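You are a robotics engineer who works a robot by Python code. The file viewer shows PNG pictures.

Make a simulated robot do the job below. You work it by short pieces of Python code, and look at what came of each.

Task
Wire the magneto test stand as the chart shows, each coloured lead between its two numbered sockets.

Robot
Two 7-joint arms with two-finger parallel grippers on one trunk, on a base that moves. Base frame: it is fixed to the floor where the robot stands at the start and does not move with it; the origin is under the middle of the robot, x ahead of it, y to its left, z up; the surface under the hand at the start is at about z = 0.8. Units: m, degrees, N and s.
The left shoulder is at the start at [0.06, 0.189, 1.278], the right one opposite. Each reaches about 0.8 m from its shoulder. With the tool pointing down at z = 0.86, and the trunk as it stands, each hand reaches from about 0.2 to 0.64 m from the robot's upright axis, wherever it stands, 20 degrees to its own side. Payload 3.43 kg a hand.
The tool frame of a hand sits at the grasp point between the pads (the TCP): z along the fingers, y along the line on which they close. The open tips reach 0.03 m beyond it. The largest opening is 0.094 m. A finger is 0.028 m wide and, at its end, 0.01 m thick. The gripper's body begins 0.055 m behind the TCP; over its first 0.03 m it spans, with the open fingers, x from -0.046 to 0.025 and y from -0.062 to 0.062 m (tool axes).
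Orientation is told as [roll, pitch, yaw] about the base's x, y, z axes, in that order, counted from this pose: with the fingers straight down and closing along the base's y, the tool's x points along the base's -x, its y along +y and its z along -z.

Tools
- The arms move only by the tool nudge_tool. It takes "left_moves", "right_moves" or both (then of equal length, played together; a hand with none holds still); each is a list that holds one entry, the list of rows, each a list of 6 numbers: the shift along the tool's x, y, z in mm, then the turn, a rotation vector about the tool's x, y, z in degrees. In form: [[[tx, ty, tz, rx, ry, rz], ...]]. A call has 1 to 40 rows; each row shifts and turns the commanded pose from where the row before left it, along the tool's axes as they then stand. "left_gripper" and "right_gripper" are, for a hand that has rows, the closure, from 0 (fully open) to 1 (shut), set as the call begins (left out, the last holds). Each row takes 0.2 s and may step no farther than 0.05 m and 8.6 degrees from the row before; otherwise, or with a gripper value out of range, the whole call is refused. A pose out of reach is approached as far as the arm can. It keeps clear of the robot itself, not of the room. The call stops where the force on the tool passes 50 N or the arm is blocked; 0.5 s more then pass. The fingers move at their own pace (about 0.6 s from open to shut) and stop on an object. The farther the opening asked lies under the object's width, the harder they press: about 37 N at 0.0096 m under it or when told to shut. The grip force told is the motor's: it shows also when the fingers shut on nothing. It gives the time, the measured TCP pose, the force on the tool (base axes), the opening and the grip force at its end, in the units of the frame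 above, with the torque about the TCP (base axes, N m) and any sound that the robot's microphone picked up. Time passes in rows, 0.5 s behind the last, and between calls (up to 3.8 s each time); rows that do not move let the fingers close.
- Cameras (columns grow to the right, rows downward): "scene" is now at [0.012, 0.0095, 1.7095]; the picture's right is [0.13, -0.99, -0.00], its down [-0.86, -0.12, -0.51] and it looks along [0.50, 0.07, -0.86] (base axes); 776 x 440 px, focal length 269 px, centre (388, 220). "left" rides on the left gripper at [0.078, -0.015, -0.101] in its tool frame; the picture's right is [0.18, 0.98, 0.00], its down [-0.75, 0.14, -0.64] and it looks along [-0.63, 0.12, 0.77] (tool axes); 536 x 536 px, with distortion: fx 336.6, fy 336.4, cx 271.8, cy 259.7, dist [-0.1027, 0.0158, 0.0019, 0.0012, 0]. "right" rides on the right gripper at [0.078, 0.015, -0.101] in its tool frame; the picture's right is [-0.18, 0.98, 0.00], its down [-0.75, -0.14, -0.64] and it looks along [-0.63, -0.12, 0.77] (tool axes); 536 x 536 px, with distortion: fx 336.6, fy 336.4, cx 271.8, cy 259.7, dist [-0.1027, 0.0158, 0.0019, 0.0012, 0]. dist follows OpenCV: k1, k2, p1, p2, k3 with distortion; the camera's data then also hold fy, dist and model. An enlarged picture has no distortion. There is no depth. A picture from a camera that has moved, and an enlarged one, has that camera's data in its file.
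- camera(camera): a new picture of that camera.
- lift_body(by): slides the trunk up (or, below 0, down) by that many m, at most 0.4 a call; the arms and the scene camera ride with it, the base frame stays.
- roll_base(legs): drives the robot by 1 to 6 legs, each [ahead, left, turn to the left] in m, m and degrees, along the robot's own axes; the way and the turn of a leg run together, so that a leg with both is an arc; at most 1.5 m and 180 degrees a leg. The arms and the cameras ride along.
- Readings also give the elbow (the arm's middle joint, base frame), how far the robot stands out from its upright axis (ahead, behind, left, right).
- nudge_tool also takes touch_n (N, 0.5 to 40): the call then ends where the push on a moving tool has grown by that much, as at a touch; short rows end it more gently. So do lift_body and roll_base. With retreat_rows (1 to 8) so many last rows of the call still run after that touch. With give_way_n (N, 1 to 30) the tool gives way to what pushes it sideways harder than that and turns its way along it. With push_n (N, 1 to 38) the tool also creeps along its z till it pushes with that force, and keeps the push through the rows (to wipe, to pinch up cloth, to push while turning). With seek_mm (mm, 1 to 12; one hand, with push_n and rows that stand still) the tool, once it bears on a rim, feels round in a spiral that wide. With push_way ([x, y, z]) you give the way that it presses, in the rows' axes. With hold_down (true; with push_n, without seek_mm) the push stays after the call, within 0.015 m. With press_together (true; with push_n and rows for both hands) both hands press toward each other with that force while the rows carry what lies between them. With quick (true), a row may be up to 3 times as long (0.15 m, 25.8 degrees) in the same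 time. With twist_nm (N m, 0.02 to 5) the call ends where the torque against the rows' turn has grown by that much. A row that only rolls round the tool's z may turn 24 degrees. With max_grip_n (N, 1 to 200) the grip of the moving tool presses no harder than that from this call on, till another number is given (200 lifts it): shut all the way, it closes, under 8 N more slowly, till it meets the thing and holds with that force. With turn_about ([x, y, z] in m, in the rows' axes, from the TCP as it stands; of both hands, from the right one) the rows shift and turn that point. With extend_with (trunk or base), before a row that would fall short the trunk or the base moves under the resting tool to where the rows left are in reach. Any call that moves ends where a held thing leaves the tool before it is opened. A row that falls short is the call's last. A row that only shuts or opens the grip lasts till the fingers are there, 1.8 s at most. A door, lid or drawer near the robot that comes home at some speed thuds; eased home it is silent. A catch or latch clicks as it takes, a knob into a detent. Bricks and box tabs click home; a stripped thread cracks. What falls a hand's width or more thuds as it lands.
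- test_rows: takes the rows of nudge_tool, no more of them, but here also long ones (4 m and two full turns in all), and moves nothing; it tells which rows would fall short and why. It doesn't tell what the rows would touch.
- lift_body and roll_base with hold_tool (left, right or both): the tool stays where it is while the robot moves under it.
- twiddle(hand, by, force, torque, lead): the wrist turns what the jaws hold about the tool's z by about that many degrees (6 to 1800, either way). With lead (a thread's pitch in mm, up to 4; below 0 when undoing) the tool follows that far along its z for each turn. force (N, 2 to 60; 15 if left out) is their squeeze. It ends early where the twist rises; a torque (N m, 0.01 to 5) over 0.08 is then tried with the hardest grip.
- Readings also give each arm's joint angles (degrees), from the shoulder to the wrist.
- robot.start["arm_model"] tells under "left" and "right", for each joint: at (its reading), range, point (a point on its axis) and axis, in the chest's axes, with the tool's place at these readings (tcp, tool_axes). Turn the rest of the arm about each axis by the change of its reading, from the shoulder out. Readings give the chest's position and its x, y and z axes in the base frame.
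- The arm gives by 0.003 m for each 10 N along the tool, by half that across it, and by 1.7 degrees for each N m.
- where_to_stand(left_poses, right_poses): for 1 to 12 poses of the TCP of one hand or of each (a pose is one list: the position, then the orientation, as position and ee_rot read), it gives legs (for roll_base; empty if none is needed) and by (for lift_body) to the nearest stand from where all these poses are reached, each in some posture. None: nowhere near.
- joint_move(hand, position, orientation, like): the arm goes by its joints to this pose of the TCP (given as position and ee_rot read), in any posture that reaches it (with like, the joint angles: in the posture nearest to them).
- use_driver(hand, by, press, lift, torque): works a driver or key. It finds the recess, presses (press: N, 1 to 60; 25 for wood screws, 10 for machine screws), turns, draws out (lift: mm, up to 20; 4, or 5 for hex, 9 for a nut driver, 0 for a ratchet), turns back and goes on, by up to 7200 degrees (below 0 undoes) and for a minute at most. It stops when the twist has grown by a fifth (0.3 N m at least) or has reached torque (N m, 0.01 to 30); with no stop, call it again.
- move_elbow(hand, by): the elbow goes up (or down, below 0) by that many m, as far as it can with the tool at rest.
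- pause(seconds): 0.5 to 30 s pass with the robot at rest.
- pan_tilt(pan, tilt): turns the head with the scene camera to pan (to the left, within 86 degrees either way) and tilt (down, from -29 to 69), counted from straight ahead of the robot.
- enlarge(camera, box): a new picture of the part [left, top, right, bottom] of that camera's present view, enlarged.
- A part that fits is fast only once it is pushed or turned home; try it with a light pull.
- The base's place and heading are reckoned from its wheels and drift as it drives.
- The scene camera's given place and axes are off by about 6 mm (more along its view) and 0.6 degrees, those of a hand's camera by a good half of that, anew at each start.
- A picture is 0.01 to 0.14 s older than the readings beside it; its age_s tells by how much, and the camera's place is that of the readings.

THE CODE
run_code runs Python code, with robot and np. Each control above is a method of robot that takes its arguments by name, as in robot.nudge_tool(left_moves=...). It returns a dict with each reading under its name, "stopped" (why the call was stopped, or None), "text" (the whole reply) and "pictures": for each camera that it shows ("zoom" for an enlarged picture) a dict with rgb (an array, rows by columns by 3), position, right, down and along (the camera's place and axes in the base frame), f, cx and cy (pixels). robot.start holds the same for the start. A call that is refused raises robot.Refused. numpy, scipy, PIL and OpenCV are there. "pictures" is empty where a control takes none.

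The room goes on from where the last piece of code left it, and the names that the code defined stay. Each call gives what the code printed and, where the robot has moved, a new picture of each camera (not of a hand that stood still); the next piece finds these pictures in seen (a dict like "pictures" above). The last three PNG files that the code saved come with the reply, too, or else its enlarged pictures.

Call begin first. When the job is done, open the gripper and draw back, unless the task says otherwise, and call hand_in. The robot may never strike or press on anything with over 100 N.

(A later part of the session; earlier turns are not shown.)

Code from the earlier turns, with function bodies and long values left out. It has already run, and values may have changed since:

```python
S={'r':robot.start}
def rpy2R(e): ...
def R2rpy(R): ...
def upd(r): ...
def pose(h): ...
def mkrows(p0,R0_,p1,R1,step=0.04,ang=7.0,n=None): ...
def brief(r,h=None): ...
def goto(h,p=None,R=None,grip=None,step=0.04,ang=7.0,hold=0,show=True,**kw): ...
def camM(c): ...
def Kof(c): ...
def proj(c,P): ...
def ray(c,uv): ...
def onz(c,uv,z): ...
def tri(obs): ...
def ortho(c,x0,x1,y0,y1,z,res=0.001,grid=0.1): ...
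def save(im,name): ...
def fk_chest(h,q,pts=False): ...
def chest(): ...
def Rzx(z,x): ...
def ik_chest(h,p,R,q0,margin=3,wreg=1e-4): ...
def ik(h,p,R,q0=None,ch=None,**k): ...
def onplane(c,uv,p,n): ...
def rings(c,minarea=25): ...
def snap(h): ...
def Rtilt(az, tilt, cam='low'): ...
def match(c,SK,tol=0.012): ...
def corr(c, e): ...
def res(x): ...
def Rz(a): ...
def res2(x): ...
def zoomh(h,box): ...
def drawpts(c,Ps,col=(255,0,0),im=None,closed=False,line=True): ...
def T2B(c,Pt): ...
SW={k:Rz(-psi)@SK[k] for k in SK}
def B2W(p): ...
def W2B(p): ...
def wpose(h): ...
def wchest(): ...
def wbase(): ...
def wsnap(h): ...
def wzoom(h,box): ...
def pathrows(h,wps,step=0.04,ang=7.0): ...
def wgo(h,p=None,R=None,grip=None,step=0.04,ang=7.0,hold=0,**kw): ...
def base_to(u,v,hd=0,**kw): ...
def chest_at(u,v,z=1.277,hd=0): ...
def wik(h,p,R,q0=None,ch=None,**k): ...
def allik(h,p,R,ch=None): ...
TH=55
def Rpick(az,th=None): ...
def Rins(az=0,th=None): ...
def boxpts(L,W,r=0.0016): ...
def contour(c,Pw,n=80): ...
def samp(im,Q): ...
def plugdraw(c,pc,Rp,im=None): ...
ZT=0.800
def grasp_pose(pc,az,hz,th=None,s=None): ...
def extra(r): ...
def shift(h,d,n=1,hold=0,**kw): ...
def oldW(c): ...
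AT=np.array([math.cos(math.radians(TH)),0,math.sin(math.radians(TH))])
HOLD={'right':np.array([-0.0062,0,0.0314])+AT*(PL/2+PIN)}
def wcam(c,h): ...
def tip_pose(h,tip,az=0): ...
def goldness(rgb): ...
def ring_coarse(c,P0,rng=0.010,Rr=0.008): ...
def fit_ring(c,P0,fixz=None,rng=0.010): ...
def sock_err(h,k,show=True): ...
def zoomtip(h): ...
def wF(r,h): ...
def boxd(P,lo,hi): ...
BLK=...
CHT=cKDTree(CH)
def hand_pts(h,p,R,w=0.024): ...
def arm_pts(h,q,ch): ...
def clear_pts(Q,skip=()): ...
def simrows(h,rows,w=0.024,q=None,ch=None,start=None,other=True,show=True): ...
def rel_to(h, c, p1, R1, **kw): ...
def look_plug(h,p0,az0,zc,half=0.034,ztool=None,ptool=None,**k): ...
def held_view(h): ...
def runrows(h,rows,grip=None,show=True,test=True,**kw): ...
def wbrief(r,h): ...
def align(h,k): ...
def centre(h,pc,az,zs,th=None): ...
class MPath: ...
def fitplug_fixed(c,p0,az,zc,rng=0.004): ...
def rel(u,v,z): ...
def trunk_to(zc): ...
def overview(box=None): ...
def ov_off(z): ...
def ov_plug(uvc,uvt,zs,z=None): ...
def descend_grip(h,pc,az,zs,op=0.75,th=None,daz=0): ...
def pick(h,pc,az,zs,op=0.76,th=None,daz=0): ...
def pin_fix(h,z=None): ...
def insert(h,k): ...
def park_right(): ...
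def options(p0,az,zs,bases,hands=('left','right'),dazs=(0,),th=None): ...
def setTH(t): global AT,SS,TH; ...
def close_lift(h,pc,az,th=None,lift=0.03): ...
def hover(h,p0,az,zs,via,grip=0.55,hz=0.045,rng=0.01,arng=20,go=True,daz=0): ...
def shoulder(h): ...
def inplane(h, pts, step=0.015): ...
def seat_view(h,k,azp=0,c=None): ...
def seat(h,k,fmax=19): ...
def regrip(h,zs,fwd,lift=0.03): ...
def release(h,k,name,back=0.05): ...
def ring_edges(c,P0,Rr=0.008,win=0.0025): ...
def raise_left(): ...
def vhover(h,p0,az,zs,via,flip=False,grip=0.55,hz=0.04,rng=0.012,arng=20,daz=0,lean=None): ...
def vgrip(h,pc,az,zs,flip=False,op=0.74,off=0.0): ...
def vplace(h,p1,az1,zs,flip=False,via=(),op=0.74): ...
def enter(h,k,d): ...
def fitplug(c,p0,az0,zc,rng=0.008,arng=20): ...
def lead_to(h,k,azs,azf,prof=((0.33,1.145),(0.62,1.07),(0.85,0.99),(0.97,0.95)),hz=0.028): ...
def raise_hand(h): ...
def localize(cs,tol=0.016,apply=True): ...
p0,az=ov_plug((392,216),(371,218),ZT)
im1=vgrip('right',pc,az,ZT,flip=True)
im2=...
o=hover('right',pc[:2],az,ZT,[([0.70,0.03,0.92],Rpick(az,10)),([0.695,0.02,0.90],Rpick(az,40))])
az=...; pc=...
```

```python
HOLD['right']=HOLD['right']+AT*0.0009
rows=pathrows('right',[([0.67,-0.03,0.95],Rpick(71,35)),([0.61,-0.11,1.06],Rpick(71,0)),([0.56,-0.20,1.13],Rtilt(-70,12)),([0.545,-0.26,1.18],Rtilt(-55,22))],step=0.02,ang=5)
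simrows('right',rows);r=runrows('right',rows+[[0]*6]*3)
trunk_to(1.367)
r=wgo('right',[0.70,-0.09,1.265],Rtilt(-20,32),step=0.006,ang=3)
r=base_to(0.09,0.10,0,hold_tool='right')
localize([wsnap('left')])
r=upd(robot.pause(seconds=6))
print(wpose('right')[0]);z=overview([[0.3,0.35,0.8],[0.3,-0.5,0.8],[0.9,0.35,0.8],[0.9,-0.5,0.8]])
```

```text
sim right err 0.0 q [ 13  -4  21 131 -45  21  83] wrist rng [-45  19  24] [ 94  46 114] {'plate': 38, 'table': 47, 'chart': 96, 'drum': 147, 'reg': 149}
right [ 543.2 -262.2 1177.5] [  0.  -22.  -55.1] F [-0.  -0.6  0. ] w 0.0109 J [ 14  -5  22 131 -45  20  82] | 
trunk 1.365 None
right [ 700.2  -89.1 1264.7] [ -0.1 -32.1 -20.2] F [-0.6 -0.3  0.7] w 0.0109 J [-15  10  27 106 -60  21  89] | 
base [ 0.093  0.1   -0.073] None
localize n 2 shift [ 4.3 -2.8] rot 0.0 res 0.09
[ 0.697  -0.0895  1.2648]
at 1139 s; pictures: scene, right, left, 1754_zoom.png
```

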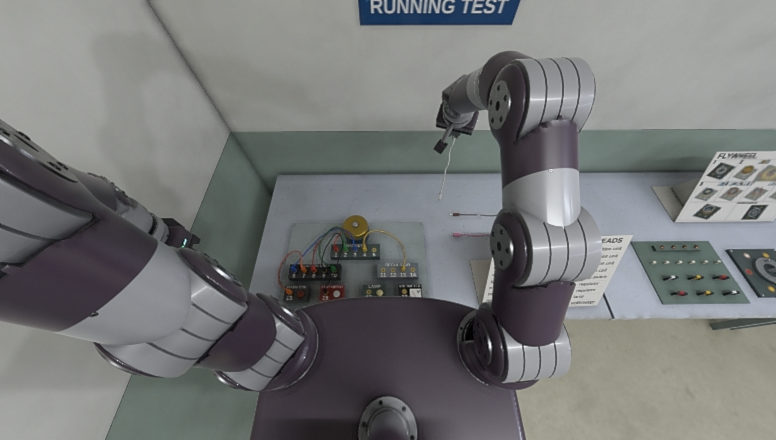

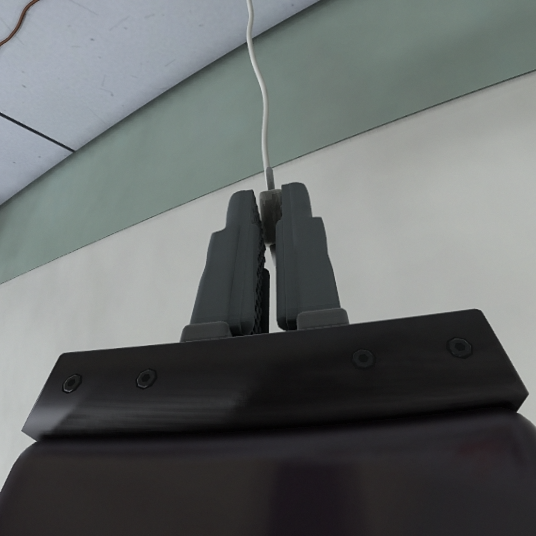

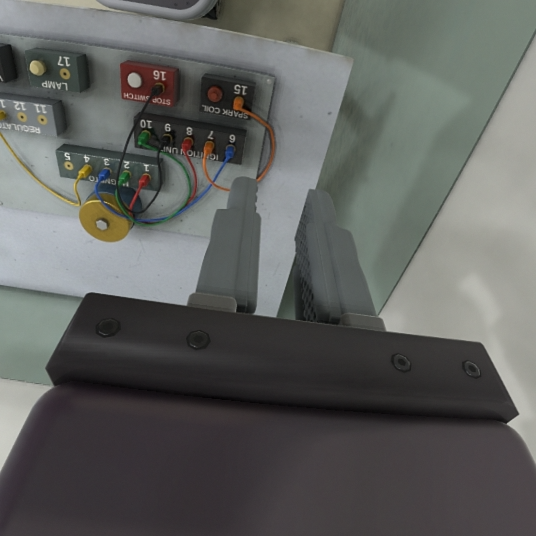

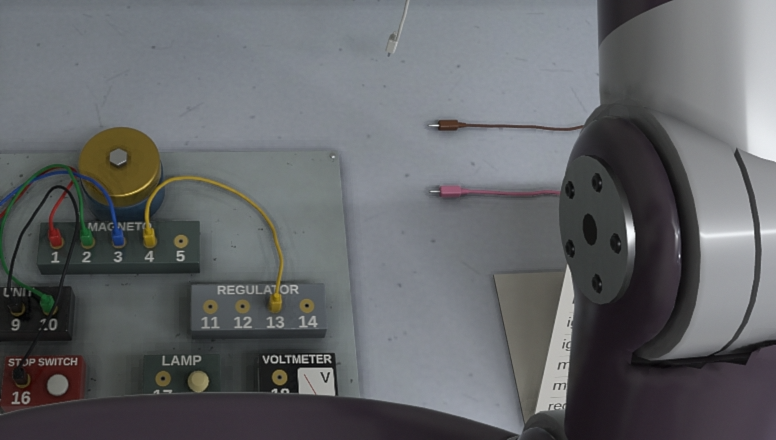

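```python
r=base_to(0.04,0.10,0,hold_tool='right')
r=upd(robot.pause(seconds=3))
trunk_to(1.295)
lead_to('right',5,-20,4,prof=((0.33,1.14),(0.62,1.07),(0.85,1.0),(0.98,0.96)))
localize([wsnap('right')])
if insert('right',5):
    release('right',5,'white');park_right();trunk_to(1.277);z=overview([[0.3,0.35,0.8],[0.3,-0.4,0.8],[0.85,0.35,0.8],[0.85,-0.4,0.8]]);save(z['rgb'],'g.png')
```

```text
base [ 0.04   0.097 -0.373] None
trunk 1.297 None
sim right err 0.0 q [ -39   57   50   64 -135   29  168] wrist rng [-135   14   48] [-29  29 168] {'mag': 5, 'p4': 6, 'k17': 24, 'reg': 32, 'plate': 39}
right [491.9 148.7 926.5] [  0.1 -37.1   4.1] F [ 0.1  0.5 -0.1] w 0.0109 J [ -40   33   86   35 -107   21  138] | 
socket 5 [0.6 2.4 1.1] n 72 e 0.032 | socket-tip [  1.1   1.2 -28.9]
localize: too few rings
  pin side offset -0.38 width 3.45 score 24.2
socket 5 [0.7 2.4 1.1] n 72 e 0.03 | socket-tip [  1.2   1.6 -29. ]
socket 5 [1.4 4.2 0.8] n 68 e 0.036 | socket-tip [-1.1  0.2 -3.6]
socket 5 [0.4 3.  2.6] n 69 e 0.039 | socket-tip [-0.6 -0.8 -3.7]
socket 5 [0.2 4.7 1.3] n 68 e 0.041 | socket-tip [-0.4  0.2 -3.8]
right [493.9 149.  892.2] [  0.3 -37.3   3.9] F [ 0.4  1.6 -0.8] w 0.0109 J [ -40   42   86   27 -109   22  140] | touch row 9 
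socket 5 [-0.1  3.2  1.2] n 67 e 0.037 | socket-tip [0.1 0.  4.4]
right [493.9 149.  884.1] [ -0.  -37.4   4.3] F [0.  0.5 7.6] w 0.0109 J [ -40   45   85   25 -109   22  140] |  heard: snap
  push [(3.1, 892.0), (2.9, 889.5), (6.0, 887.6), (9.6, 886.8), (7.6, 884.1), (10.5, 882.7), (17.6, 882.5)] [-2.3 -1.7 17.6]
snap True
  pull [ 0.7  1.6 -2.7]
right [464.2 146.2 922.1] [ -0.1 -37.4   4.4] F [-0.2 -0.1 -0.4] w 0.0219 J [ -43   30   89   40 -113   24  147] | 
trunk 1.277 None
at 1185 s; pictures: scene, right, left, f.png, g.png
```

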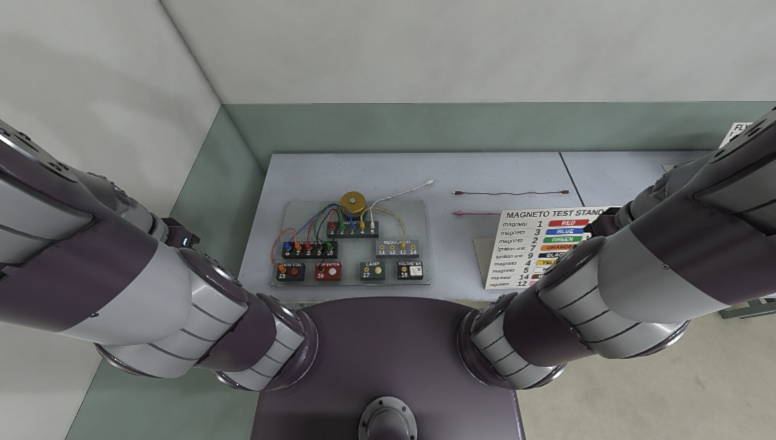

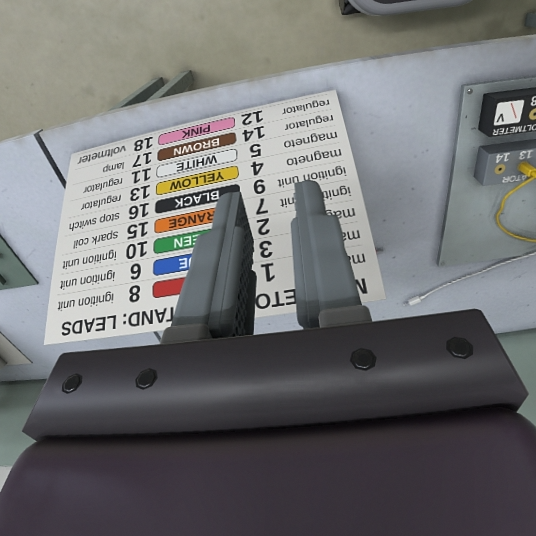

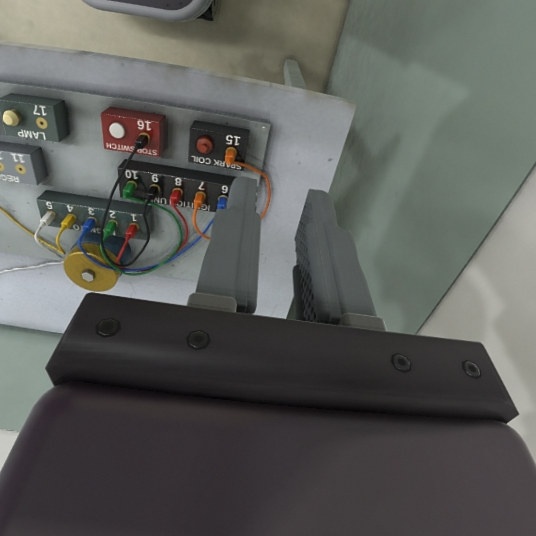

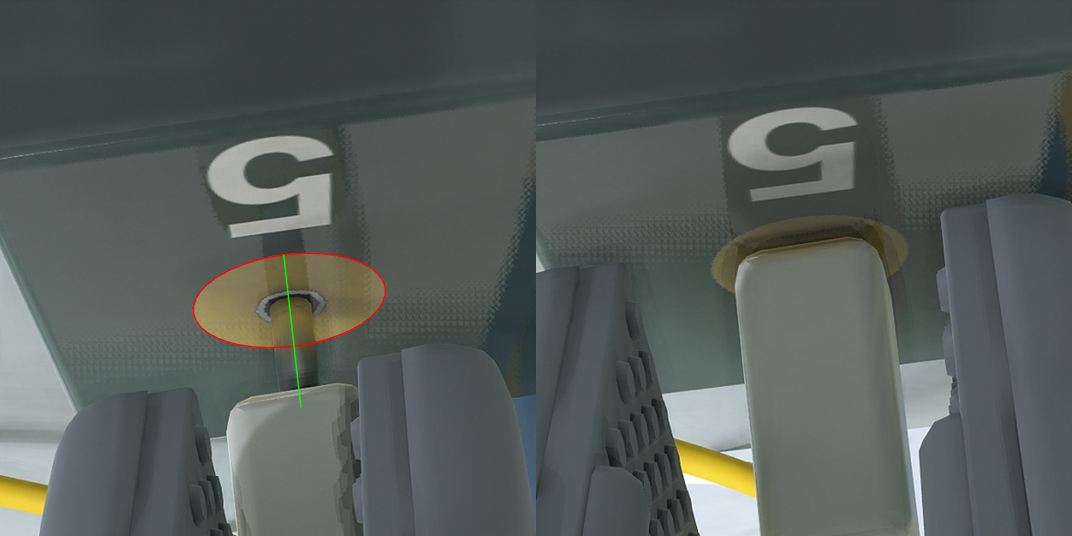

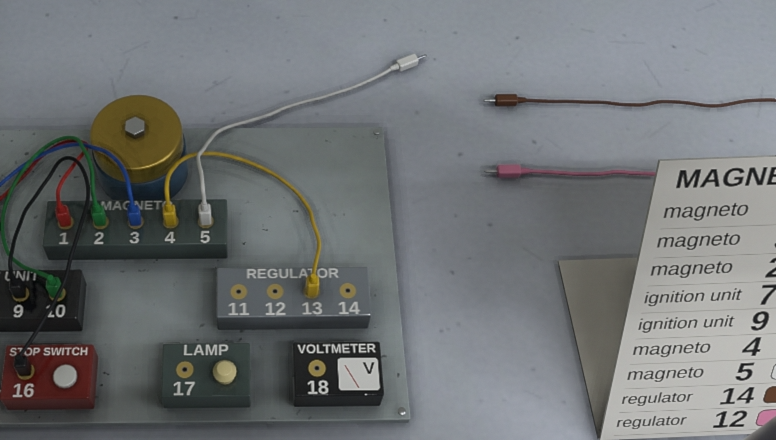

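```python
p0,az=ov_plug((407,62),(425,55),ZT)
r=base_to(0.21,0.02,0)
localize([wsnap('left'),wsnap('right')])
setTH(54)
o=hover('left',p0,az,ZT,[(rel(0.35,0.2,1.18),Rtilt(50,0)),([0.68,0.02,1.08],Rtilt(az+180,0)),([0.72,-0.04,0.98],Rpick(az,35))])
if o:
    pc,az,im=o;save(im,'g.png')
    if S['score']>30: pick('left',pc,az,ZT)
```

```text
off [ 0.0035 -0.0061  0.    ] plug [ 0.7533 -0.0852  0.808 ] -65.1
base [ 0.2    0.023 -0.173] None
localize n 2 shift [-1.6  2.2] rot 0.0 res 0.11
sim left err 0.0 q [-17  94  13  53 116  42  23] wrist rng [  0  19 -39] [118  43 139] {'table': 1, 'plate': 11, 'drum': 73, 'mag': 125, 'p5': 128}
left [744.3 -69.  873.9] [ -0.1  53.7 114.9] F [ 1.1 -0.5 -0.4] w 0.0427 J [-17  73  40  42 112  40  29] | 
 plug [754.4 -83.2 806. ] -65.5 score 64.4 in tool [-45.6  -2.3  55.2] daz -0.6
 plug [755.5 -83.  806. ] -65.5 score 34.3 in tool [-14.4  -0.3  38.5] daz -0.1
left [746.6 -62.2 830.5] [  0.2  54.1 114.5] F [ 0.3 -0.5  0.6] w 0.0228 J [-16  86  33  34 109  41  31] | touch row 7 
 touch corner z 802.7
 plug [753.3 -80.9 807.5] -65.5 score 49.2 in tool [-5.8 -0.2 30.7] daz 0.2
  along err -0.4 side -0.2
left [745.2 -63.6 861.6] [  0.2  53.9 114.6] F [-0.4  0.1  0. ] w 0.0106 J [-16  77  38  40 110  41  30] |
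at 1201 s; pictures: scene, right, left, g.png, f.png
```

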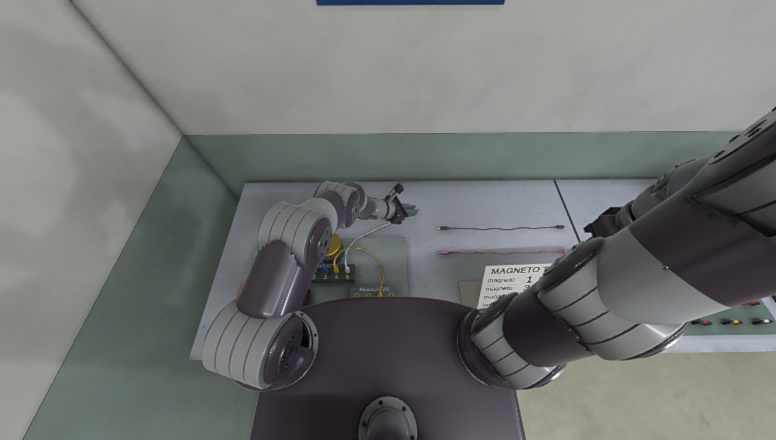

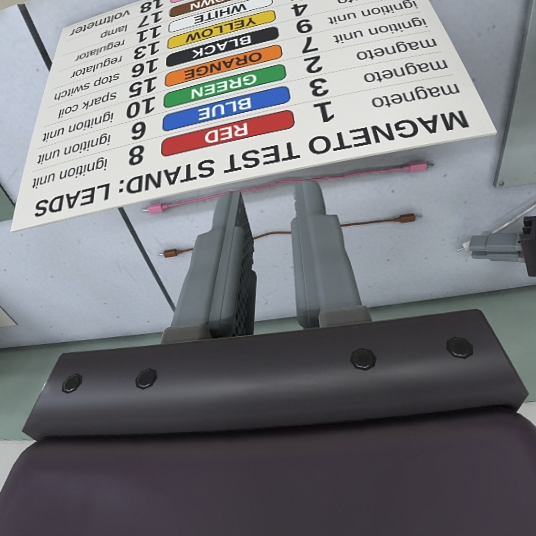

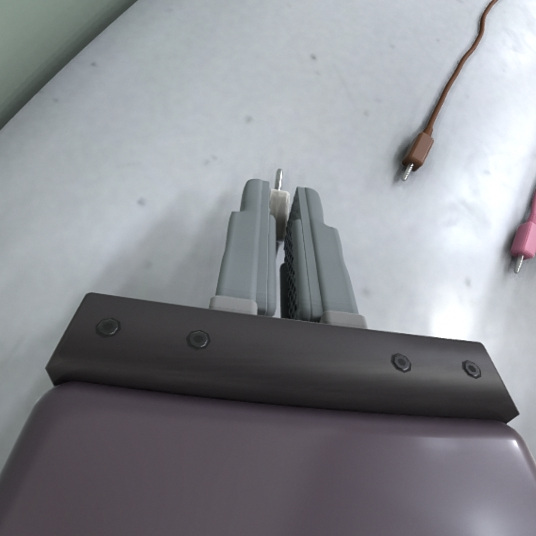

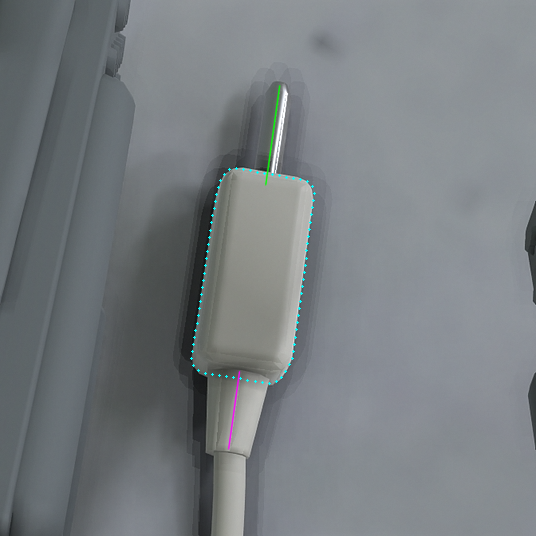

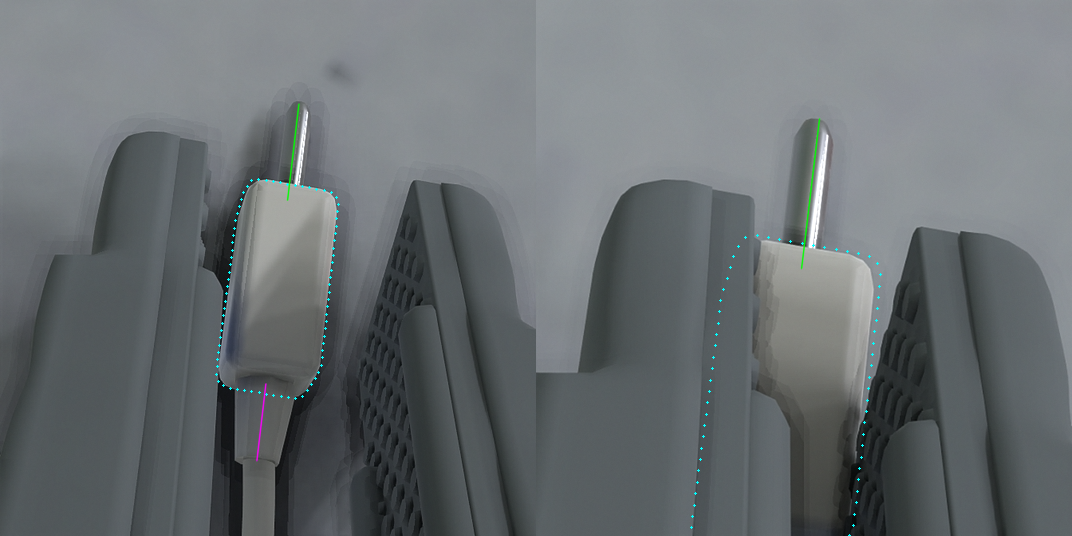

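```python
ti=90-TH
rows=pathrows('left',[([0.71,-0.02,0.94],Rpick(az,30)),([0.66,0.03,1.0],Rtilt(az+180,0)),([0.63,0.05,1.01],Rtilt(50,0)),([0.61,0.06,1.01],Rtilt(-12,0))],step=0.03,ang=6)
simrows('left',rows);r=runrows('left',rows,show=False)
r=base_to(0.06,-0.05,0,hold_tool='left')
localize([wsnap('right')]);p,R=wpose('left');wbrief(S['r'],'left')
pe,Re=tip_pose('left',SW[11]+[0,0,0.028],-3)
rows=pathrows('left',inplane('left',[(p,0),([0.63,0.06,0.99],ti+15),([0.61,0.06,0.955],ti+10),([0.46,0.10,0.955],ti)])+[(pe,Re)],step=0.015,ang=4)+[[0]*6]*3
simrows('left',rows+mkrows(pe,Re,pe-[0,0,0.042],Re));r=runrows('left',rows)
localize([wsnap('left')])
d,im1,n,e=sock_err('left',11)
save(im1,'f.png')
```

```text
sim left err 0.0 q [-23  30  35  92   0  24  11] wrist rng [ 0 18 11] [107  36 139] {'table': 52, 'plate': 72, 'drum': 115, 'p5': 137, 'wallB': 152}
base [ 0.06  -0.047 -0.273] None
localize: too few rings
left [ 610.4   65.1 1008.3] [  0.3   0.  -11.8] F [ 0.3 -0.6  0.4] w 0.0106 J [-9 61 -2 81  0 39 -3] | 
sim left err 0.0 q [ -7  60  39 113   3 -68   2] wrist rng [  0 -68  -3] [ 3 40  2] {'reg': 3, 'k17': 30, 'b17': 31, 'plate': 37, 'b18': 40}
left [415.1 116.7 922.3] [ -0.3 -35.9  -3. ] F [-0.1 -0.3 -0.1] w 0.0106 J [ -6  49  43 118   2 -66   2] | 
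localize n 3 shift [1.2 2.5] rot 0.0 res 0.12
socket 11 [-0.6  0.3  1. ] n 72 e 0.034 | socket-tip [  1.6   1.7 -27.2]
at 1221 s; pictures: scene, right, left, f.png
```

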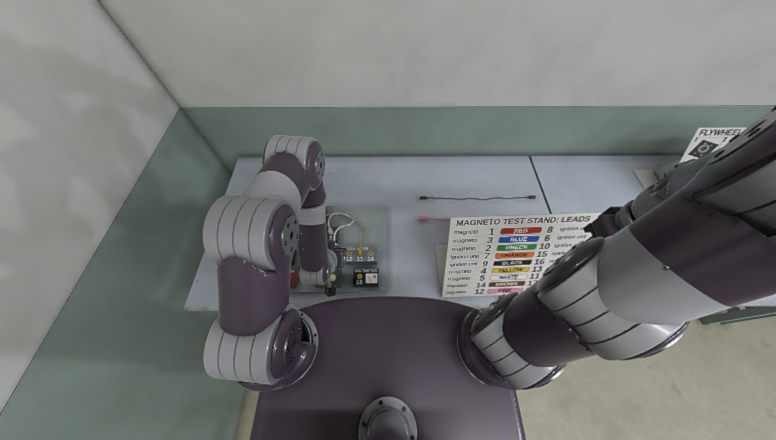

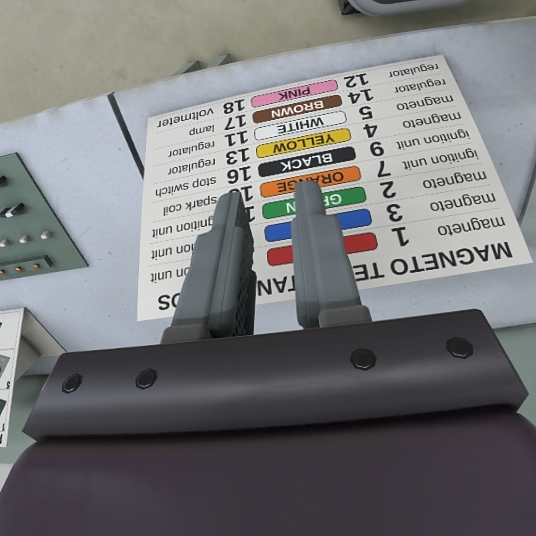

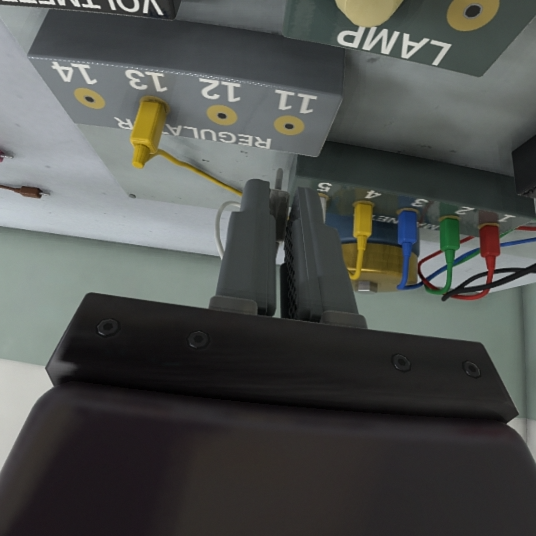

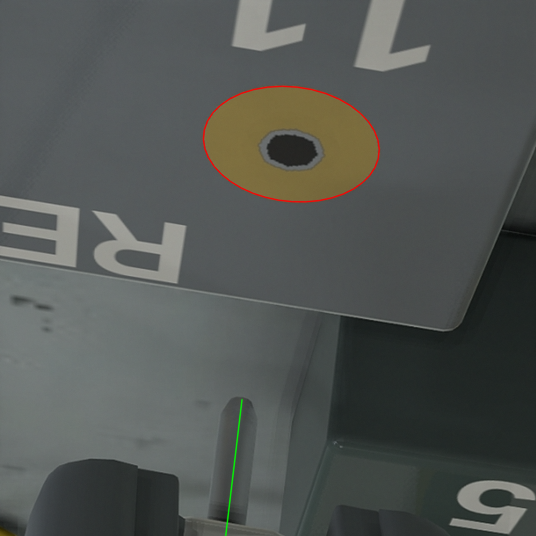

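```python
if insert('left',11):
    release('left',11,'white');raise_hand('left')
    r=wgo('left',rel(0.2,0.38,1.2),Rtilt(0,0),show=False)
    z=overview([[0.3,0.35,0.8],[0.3,-0.4,0.8],[0.85,0.35,0.8],[0.85,-0.4,0.8]]);save(z['rgb'],'g.png')
```

```text
pin side offset -0.05 width 3.3 score 17.8
socket 11 [-0.6  0.3  0.9] n 72 e 0.035 | socket-tip [  1.6   1.8 -27.3]
socket 11 [ 0.5 -0.9 -1.1] n 70 e 0.033 | socket-tip [-0.8  0.9 -4.4]
socket 11 [-0.6 -0.  -0.1] n 69 e 0.037 | socket-tip [ 0.1  0.4 -4.6]
left [412.8 115.5 890.6] [ -0.1 -35.8  -2.9] F [-1.8  1.6 -1.6] w 0.0106 J [ -6  55  44 112   2 -66   2] | touch row 10 
socket 11 [-0.7 -0.2  0.6] n 67 e 0.034 | socket-tip [1.8 0.  3.1]
left [412.9 115.6 881.9] [ -0.  -36.4  -3.1] F [-2.3  2.4  7.8] w 0.0106 J [ -6  57  44 110   2 -68   2] |  heard: snap
  push [(2.4, 890.4), (3.7, 888.6), (8.3, 886.8), (7.6, 883.3), (7.8, 881.9), (13.3, 882.3), (21.4, 882.1)] [-3.7  1.5 21.4]
snap True
  pull [-3.6  3.5 -1.8]
left [385.1 116.6 922.3] [ -0.3 -36.3  -2.8] F [ 0.7 -0.2  0.6] w 0.0219 J [ -6  49  47 120   2 -72   2] |
at 1247 s; pictures: scene, left, f.png, g.png
```

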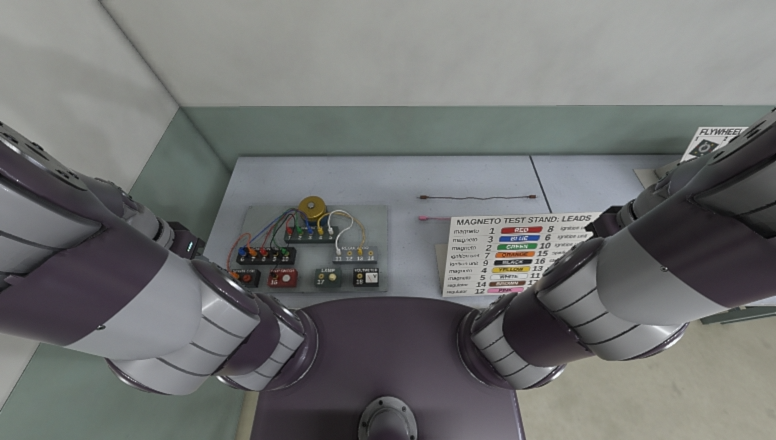

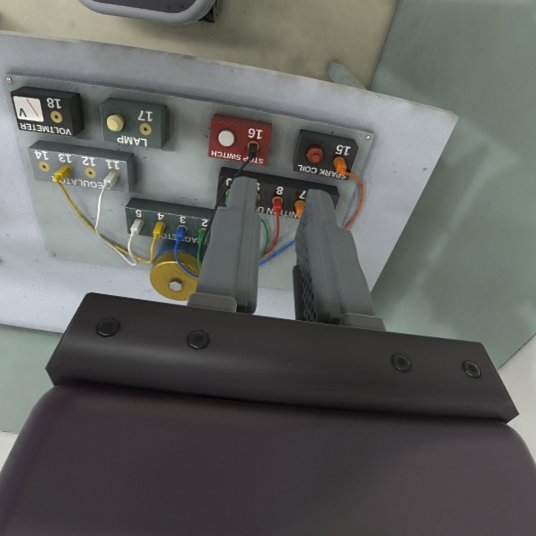

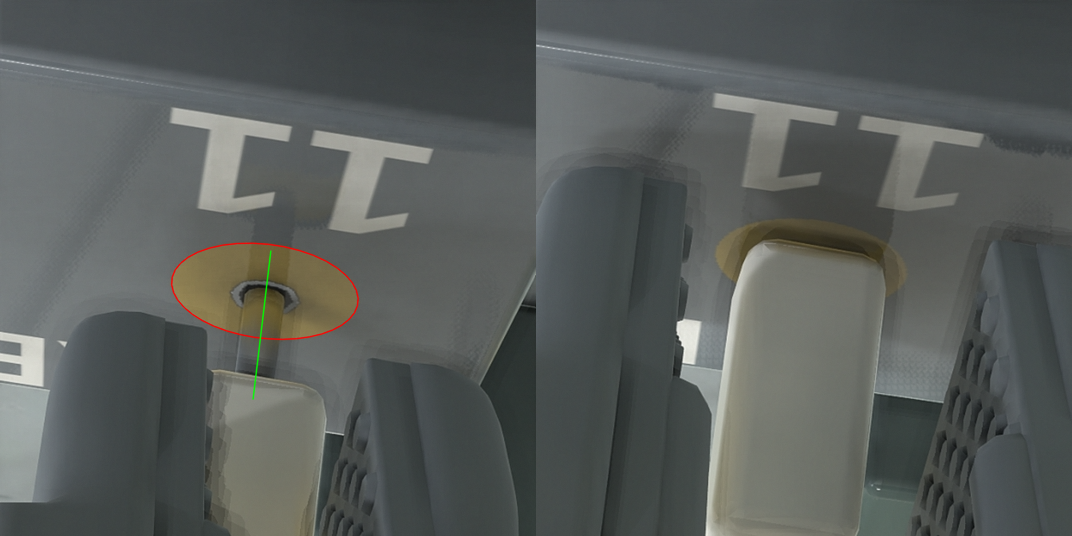

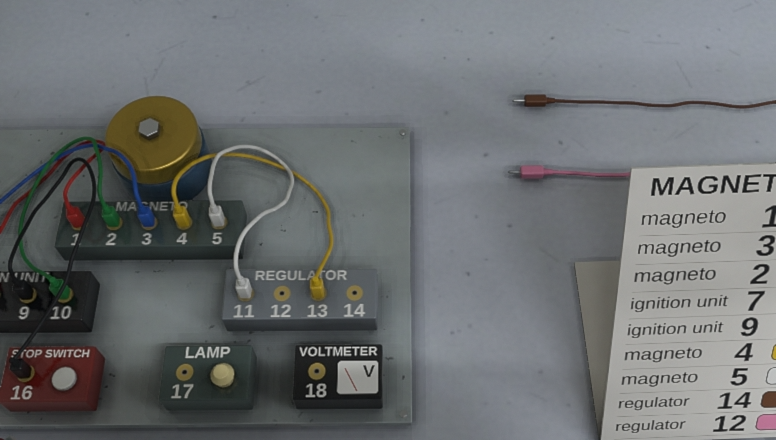

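```python
import inspect
c=wsnap('scene');save(c['rgb'],'a.png')
z=overview([[0.28,0.1,0.8],[0.28,-0.75,0.8],[0.9,0.1,0.8],[0.9,-0.75,0.8]]);save(z['rgb'],'b.png')
print(wbase(),wchest()[0])
```

```text
[ 0.0587 -0.0495 -0.2732] [ 0.0603 -0.0487  1.2725]
at 1247 s; pictures: a.png, b.png
```

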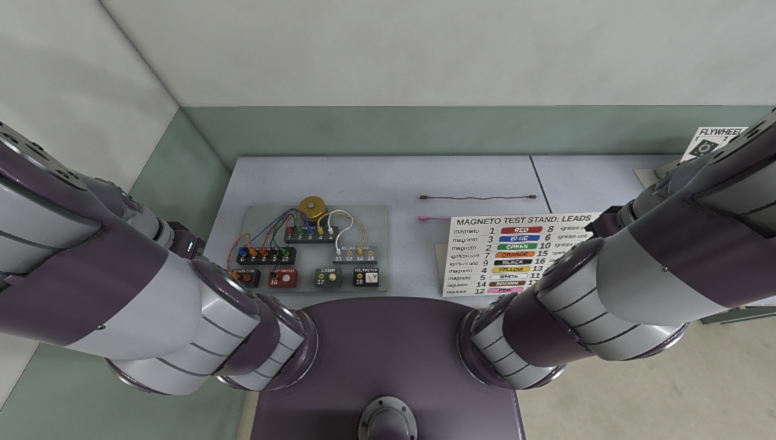

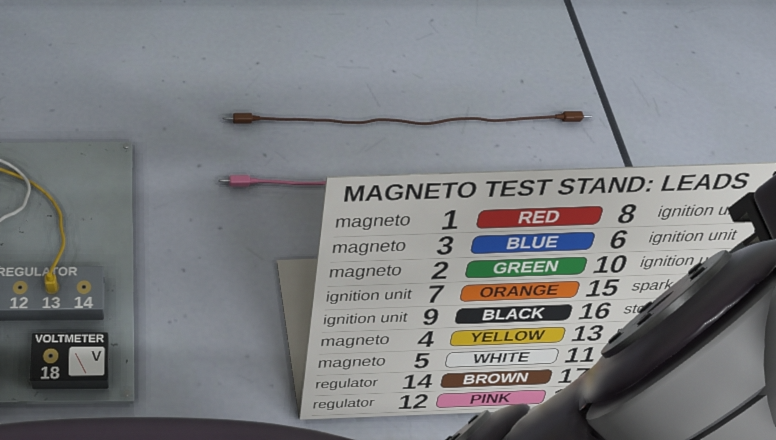

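```python
p0,az=ov_plug((243,119),(222,118),ZT)
print(TH,HOLD,S.get('dark'))
options(p0,90,ZT,[(0.22,-0.3),(0.25,-0.3),(0.25,-0.36),(0.25,-0.2),(0.25,-0.1),(0.25,0.0),(0.25,0.1)],hands=('right',))
```

```text
off [ 0.0038 -0.0039  0.    ] plug [ 0.6951 -0.1978  0.808 ] 86.5
54 {'right': array([ 0.0112, -0.0004,  0.0542]), 'left': array([ 0.0101, -0.0001,  0.0522])} False
0 right (0.22, -0.3) [ -14   93   14   52  -92  -52 -154] {'chart': 105, 'foot': 139, 'wallB': 177}
0 right (0.22, -0.3) [-14  94  12  54  88  52  26] {'chart': 106, 'foot': 139, 'wallB': 177}
0 right (0.25, -0.3) [ -15   87   21   57  -86  -52 -162] {'chart': 131, 'foot': 139, 'wallB': 177}
0 right (0.25, -0.3) [-15  87  21  57  94  52  18] {'chart': 131, 'foot': 139, 'wallB': 177}
0 right (0.25, -0.36) [ -23   90   20   51  -82  -49 -156] {'chart': 117, 'foot': 139, 'wallB': 177}
0 right (0.25, -0.36) [-23  92  14  55  99  49  23] {'chart': 119, 'foot': 139, 'wallB': 177}
0 right (0.25, -0.2) [  -1   84   27   57  -99  -55 -165] {'chart': 139, 'foot': 139, 'wallB': 177}
0 right (0.25, -0.1) [  14   87   21   57 -113  -59 -164] {'chart': 132, 'foot': 139, 'wallB': 177}
0 right (0.25, 0.0) [  27   94   14   50 -128  -66 -158] {'chart': 107, 'foot': 139, 'wallB': 177}
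0 right (0.25, 0.1) [  37  112   -2   29 -140  -83 -149] {'chart': 43, 'foot': 139, 'wallB': 177}
at 1247 s; pictures: none, as the robot has not moved
```

```python
print(S['r']['text'])
print(BLK)
for bb in [(0.06,-0.05),(0.14,-0.17),(0.22,-0.3),(0.24,-0.3)]:
    ch=chest_at(*bb)
    for h in('left','right'):
        A,po,Ro=arm_pts(h,S['r'][h+'_joint angles'],ch);Q=np.vstack([A,hand_pts(h,po,Ro)])
        D=clear_pts(Q);print(bb,h,po.round(2),'minz',(Q[:,2]-Q[:,3]).min().round(3),{k:int(v*1000) for k,v in sorted(D.items(),key=lambda a:a[1])[:3]})
print(CHT.data.min(0),CHT.data.max(0))
```

```text
time_s: 1246.9
left_position: [0.1713, 0.3792, 1.1985]
left_ee_rot: [0.2, 0.0, 14.5]
left_ft_force: [-0.6, -0.4, 0.3]
left_ft_torque: [0.01, 0.03, -0.02]
left_width: 0.0219
left_gripper_force: 0.1
left_joint angles: [53.2, -2.4, 3.4, 139.1, -0.2, 39.7, -53.2]
left_elbow: [0.0967, 0.1946, 1.5912]
right_position: [0.3918, -0.3731, 1.2065]
right_ee_rot: [0.2, 0.4, 14.7]
right_ft_force: [0.3, -0.5, -0.5]
right_ft_torque: [0.01, -0.01, -0.03]
right_width: 0.0219
right_gripper_force: 0.0
right_joint angles: [53.1, 11.8, -12.5, 137.8, -0.3, 43.2, -53.1]
right_elbow: [0.2321, -0.2408, 1.5876]
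left joints allow a turn about the tool's z of: [120.0, -220.0]
trunk travel left (down, up): [-0.848, 0.142]
robot x, y, heading: [0.0722, -0.0349, 14.4]
stands out: [0.278, 0.255, 0.428, 0.463]
chest position: [0.0736, -0.0337, 1.2725]
chest axes: [[0.968, 0.251, -0.0002], [-0.251, 0.968, 0.0001], [0.0002, 0.0, 1.0]]
head pan, tilt: [-0.1, 60.0]
{'mag': ([0.491, 0.124, 0.7], [0.544, 0.316, 0.846]), 'ign': ([0.412, 0.27, 0.7], [0.465, 0.46, 0.846]), 'reg': ([0.412, -0.017, 0.7], [0.465, 0.136, 0.846]), 'b15': ([0.332, 0.375, 0.7], [0.384, 0.465, 0.846]), 'b16': ([0.332, 0.25, 0.7], [0.384, 0.34, 0.846]), 'b17': ([0.332, 0.1, 0.7], [0.384, 0.19, 0.846]), 'b18': ([0.332, -0.025, 0.7], [0.384, 0.065, 0.846]), 'k15': ([0.345, 0.39, 0.7], [0.37, 0.415, 0.868]), 'k16': ([0.345, 0.264, 0.7], [0.37, 0.29, 0.856]), 'k17': ([0.345, 0.115, 0.7], [0.37, 0.14, 0.87]), 'plate': ([0.317, -0.052, 0.7], [0.659, 0.497, 0.812]), 'table': ([0.265, -2, 0.7], [0.93, 0.605, 0.8]), 'wallB': ([0.935, -2, 0], [2, 2, 3]), 'wallL': ([-2, 0.69, 0], [2, 2, 3]), 'foot': ([0.3, -0.65, 0.7], [0.495, -0.225, 0.805])}
(0.06, -0.05) left [0.26 0.32 1.2 ] minz 1.176 {'wallL': 303, 'p16': 304, 'p15': 316}
(0.06, -0.05) right [ 0.28 -0.46  1.21] minz 1.185 {'chart': 199, 'foot': 379, 'table': 384}
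(0.14, -0.17) left [0.34 0.2  1.2 ] minz 1.176 {'p16': 305, 'k17': 309, 'p10': 310}
(0.14, -0.17) right [ 0.36 -0.58  1.21] minz 1.185 {'chart': 146, 'foot': 379, 'table': 384}
(0.22, -0.3) left [0.42 0.07 1.2 ] minz 1.176 {'chart': 235, 'p13': 294, 'p11': 294}
(0.22, -0.3) right [ 0.44 -0.71  1.21] minz 1.185 {'chart': 129, 'foot': 381, 'table': 384}
(0.24, -0.3) left [0.44 0.07 1.2 ] minz 1.176 {'chart': 224, 'p13': 294, 'p11': 294}
(0.24, -0.3) right [ 0.46 -0.71  1.21] minz 1.185 {'chart': 130, 'foot': 381, 'table': 384}
[ 0.305 -0.65   0.8  ] [ 0.452 -0.225  1.06 ]
at 1247 s; pictures: none, as the robot has not moved
```

```python
base_to(0.10,-0.29,0)
c=wsnap('scene');save(c['rgb'],'a.png')
```

```text
base [ 0.102 -0.291 -0.173] None
at 1249 s; pictures: scene, right, left, a.png
```

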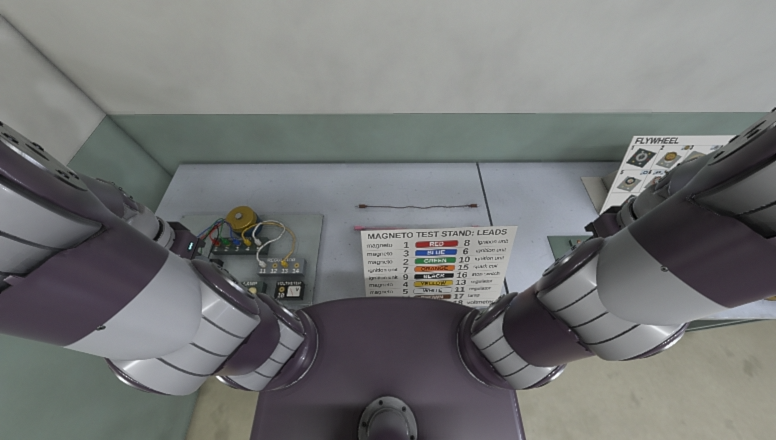

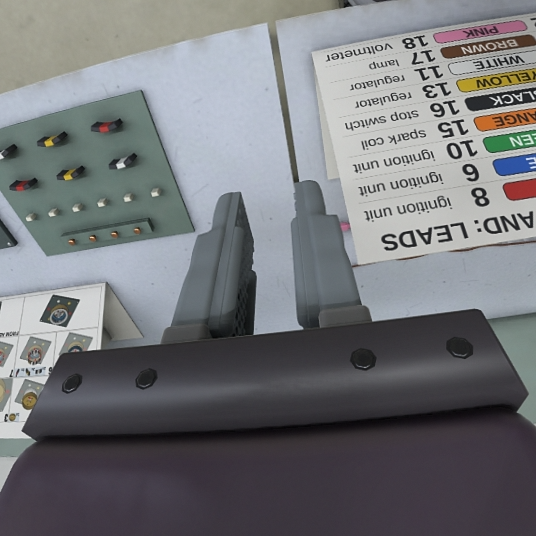

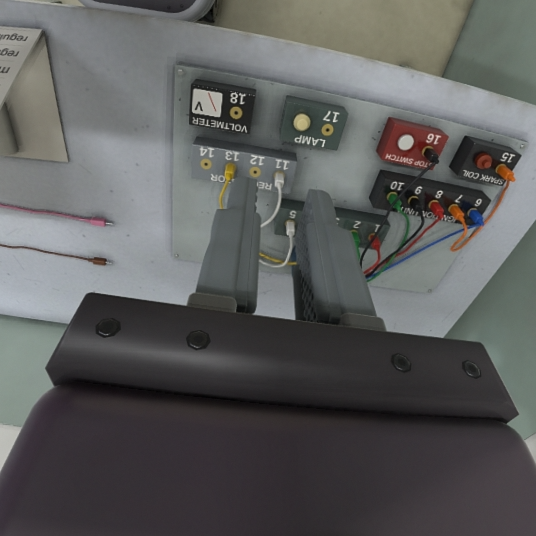

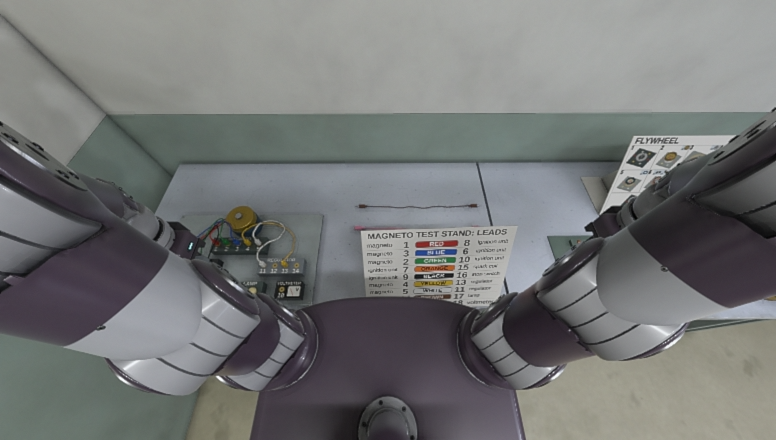

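```python
base_to(0.225,-0.29,0)
z=overview([[0.5,0.0,0.8],[0.5,-0.7,0.8],[0.85,0.0,0.8],[0.85,-0.7,0.8]]);save(z['rgb'],'a.png')
print(wpose('right')[0],shoulder('right'))
p0=np.array([0.693,-0.195])
via=[(rel(0.36,-0.17,1.21),Rtilt(0,0)),([0.63,-0.38,1.18],Rtilt(-50,0)),([0.67,-0.30,1.10],Rpick(90,15)),([0.69,-0.25,0.98],Rpick(90,40))]
hover('right',p0,90,ZT,via,go=False)
```

```text
base [ 0.216 -0.289  0.027] None
[ 0.4432 -0.6992  1.2061] [ 0.2779 -0.4792  1.2728]
sim right err 0.0 q [-13  92  13  55  88  52  24] wrist rng [  0  31 -45] [90 52 86] {'table': 1, 'chart': 108, 'plate': 134, 'foot': 137, 'wallB': 180}
NOT RUN {} every row is in reach
at 1251 s; pictures: scene, right, left, a.png
```

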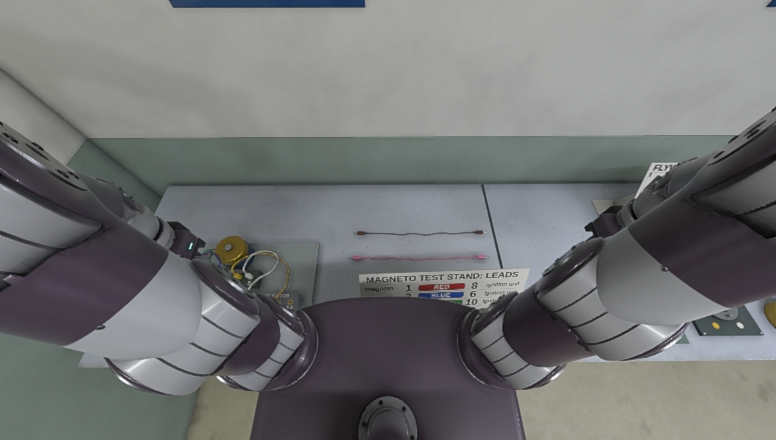

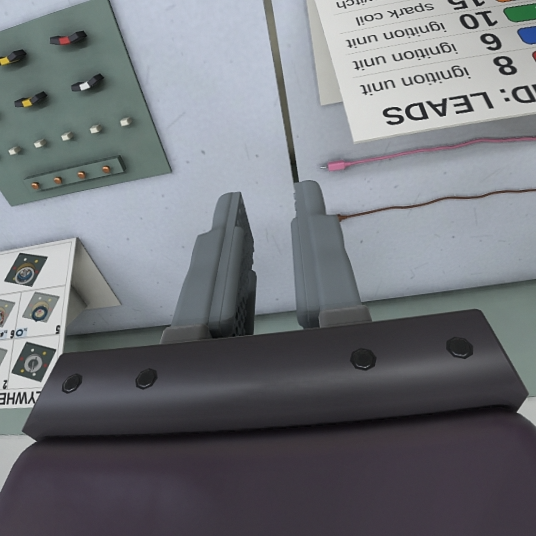

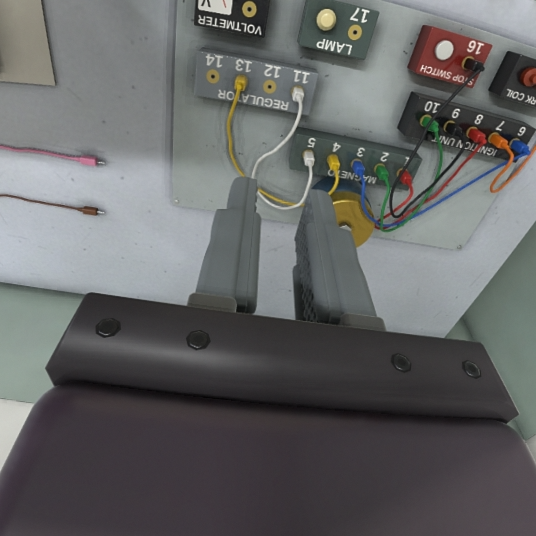

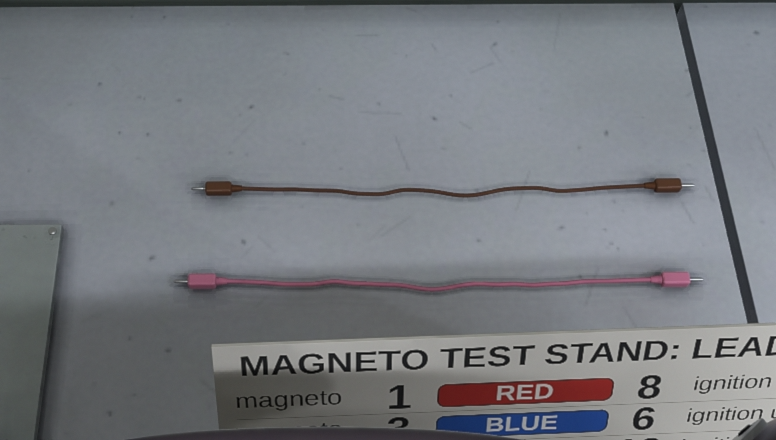

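```python
pb=onz(S['ov'],(218,188),0.808);pp=onz(S['ov'],(202,281),0.808);print(pb,pp,onz(S['ov'],(667,185),0.808),onz(S['ov'],(676,279),0.808))
res=hover('right',p0,90,ZT,via,rng=0.015)
if res: pc,az,im=res;save(im,'f.png')
```

```text
[ 0.6913 -0.1893  0.808 ] [ 0.5932 -0.1789  0.808 ] [ 0.6932 -0.6332  0.808 ] [ 0.5938 -0.6245  0.808 ]
sim right err 0.0 q [-13  92  13  55  88  52  24] wrist rng [  0  31 -45] [90 52 86] {'table': 1, 'chart': 108, 'plate': 134, 'foot': 137, 'wallB': 180}
right [ 692.1 -217.   874.7] [ -0.   53.6 -90. ] F [ 0.5  0.1 -0.2] w 0.0429 J [-13  82  13  68  90  52  21] | 
 plug [ 698.2 -195.   806. ] 90.5 score 18.5 in tool [-41.3   3.8  58.5] daz 0.2
at 1258 s; pictures: scene, right, f.png
```

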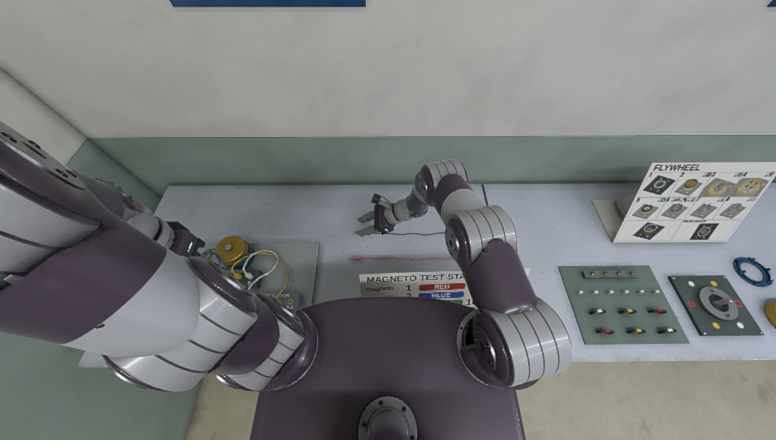

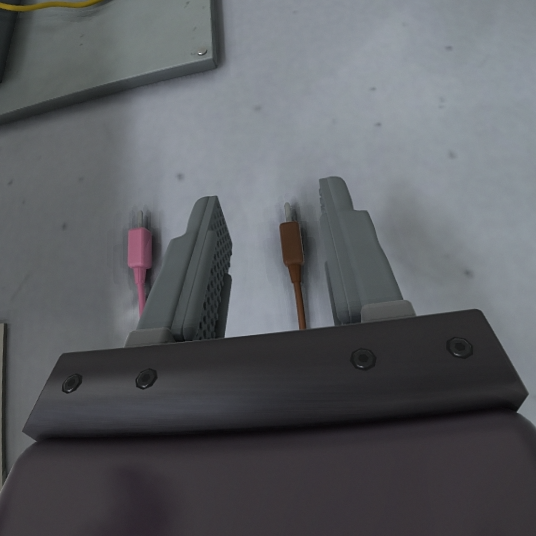

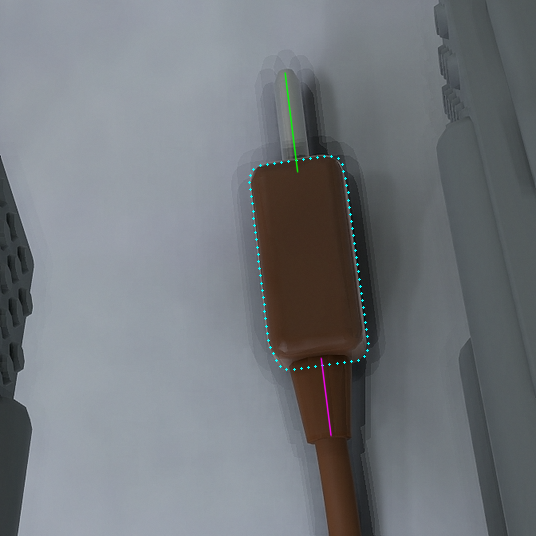

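```python
pick('right',pc,az,ZT)
print(HOLD)
```

```text
plug [ 698.6 -195.   806. ] 90.5 score 17.3 in tool [-15.1   1.8  37.4] daz 0.2
right [ 698.1 -216.8  828.8] [  0.4  54.2 -88.9] F [-0.7  0.2  0.8] w 0.0225 J [-13  95   9  56  87  52  25] | touch row 9 
 touch corner z 801.1
 plug [ 698.1 -195.6  806.7] 90.5 score 11.1 in tool [-5.6 -1.6 31. ] daz 0.0
  along err -0.0 side -1.6
right [ 698.8 -217.2  861.4] [  0.4  54.  -89. ] F [-0.7 -0.  -0.2] w 0.0108 J [-13  87  12  63  88  52  23] | 
{'right': array([0.0095, 0.    , 0.053 ]), 'left': array([ 0.0101, -0.0001,  0.0522])}
at 1266 s; pictures: scene, right, f.png
```

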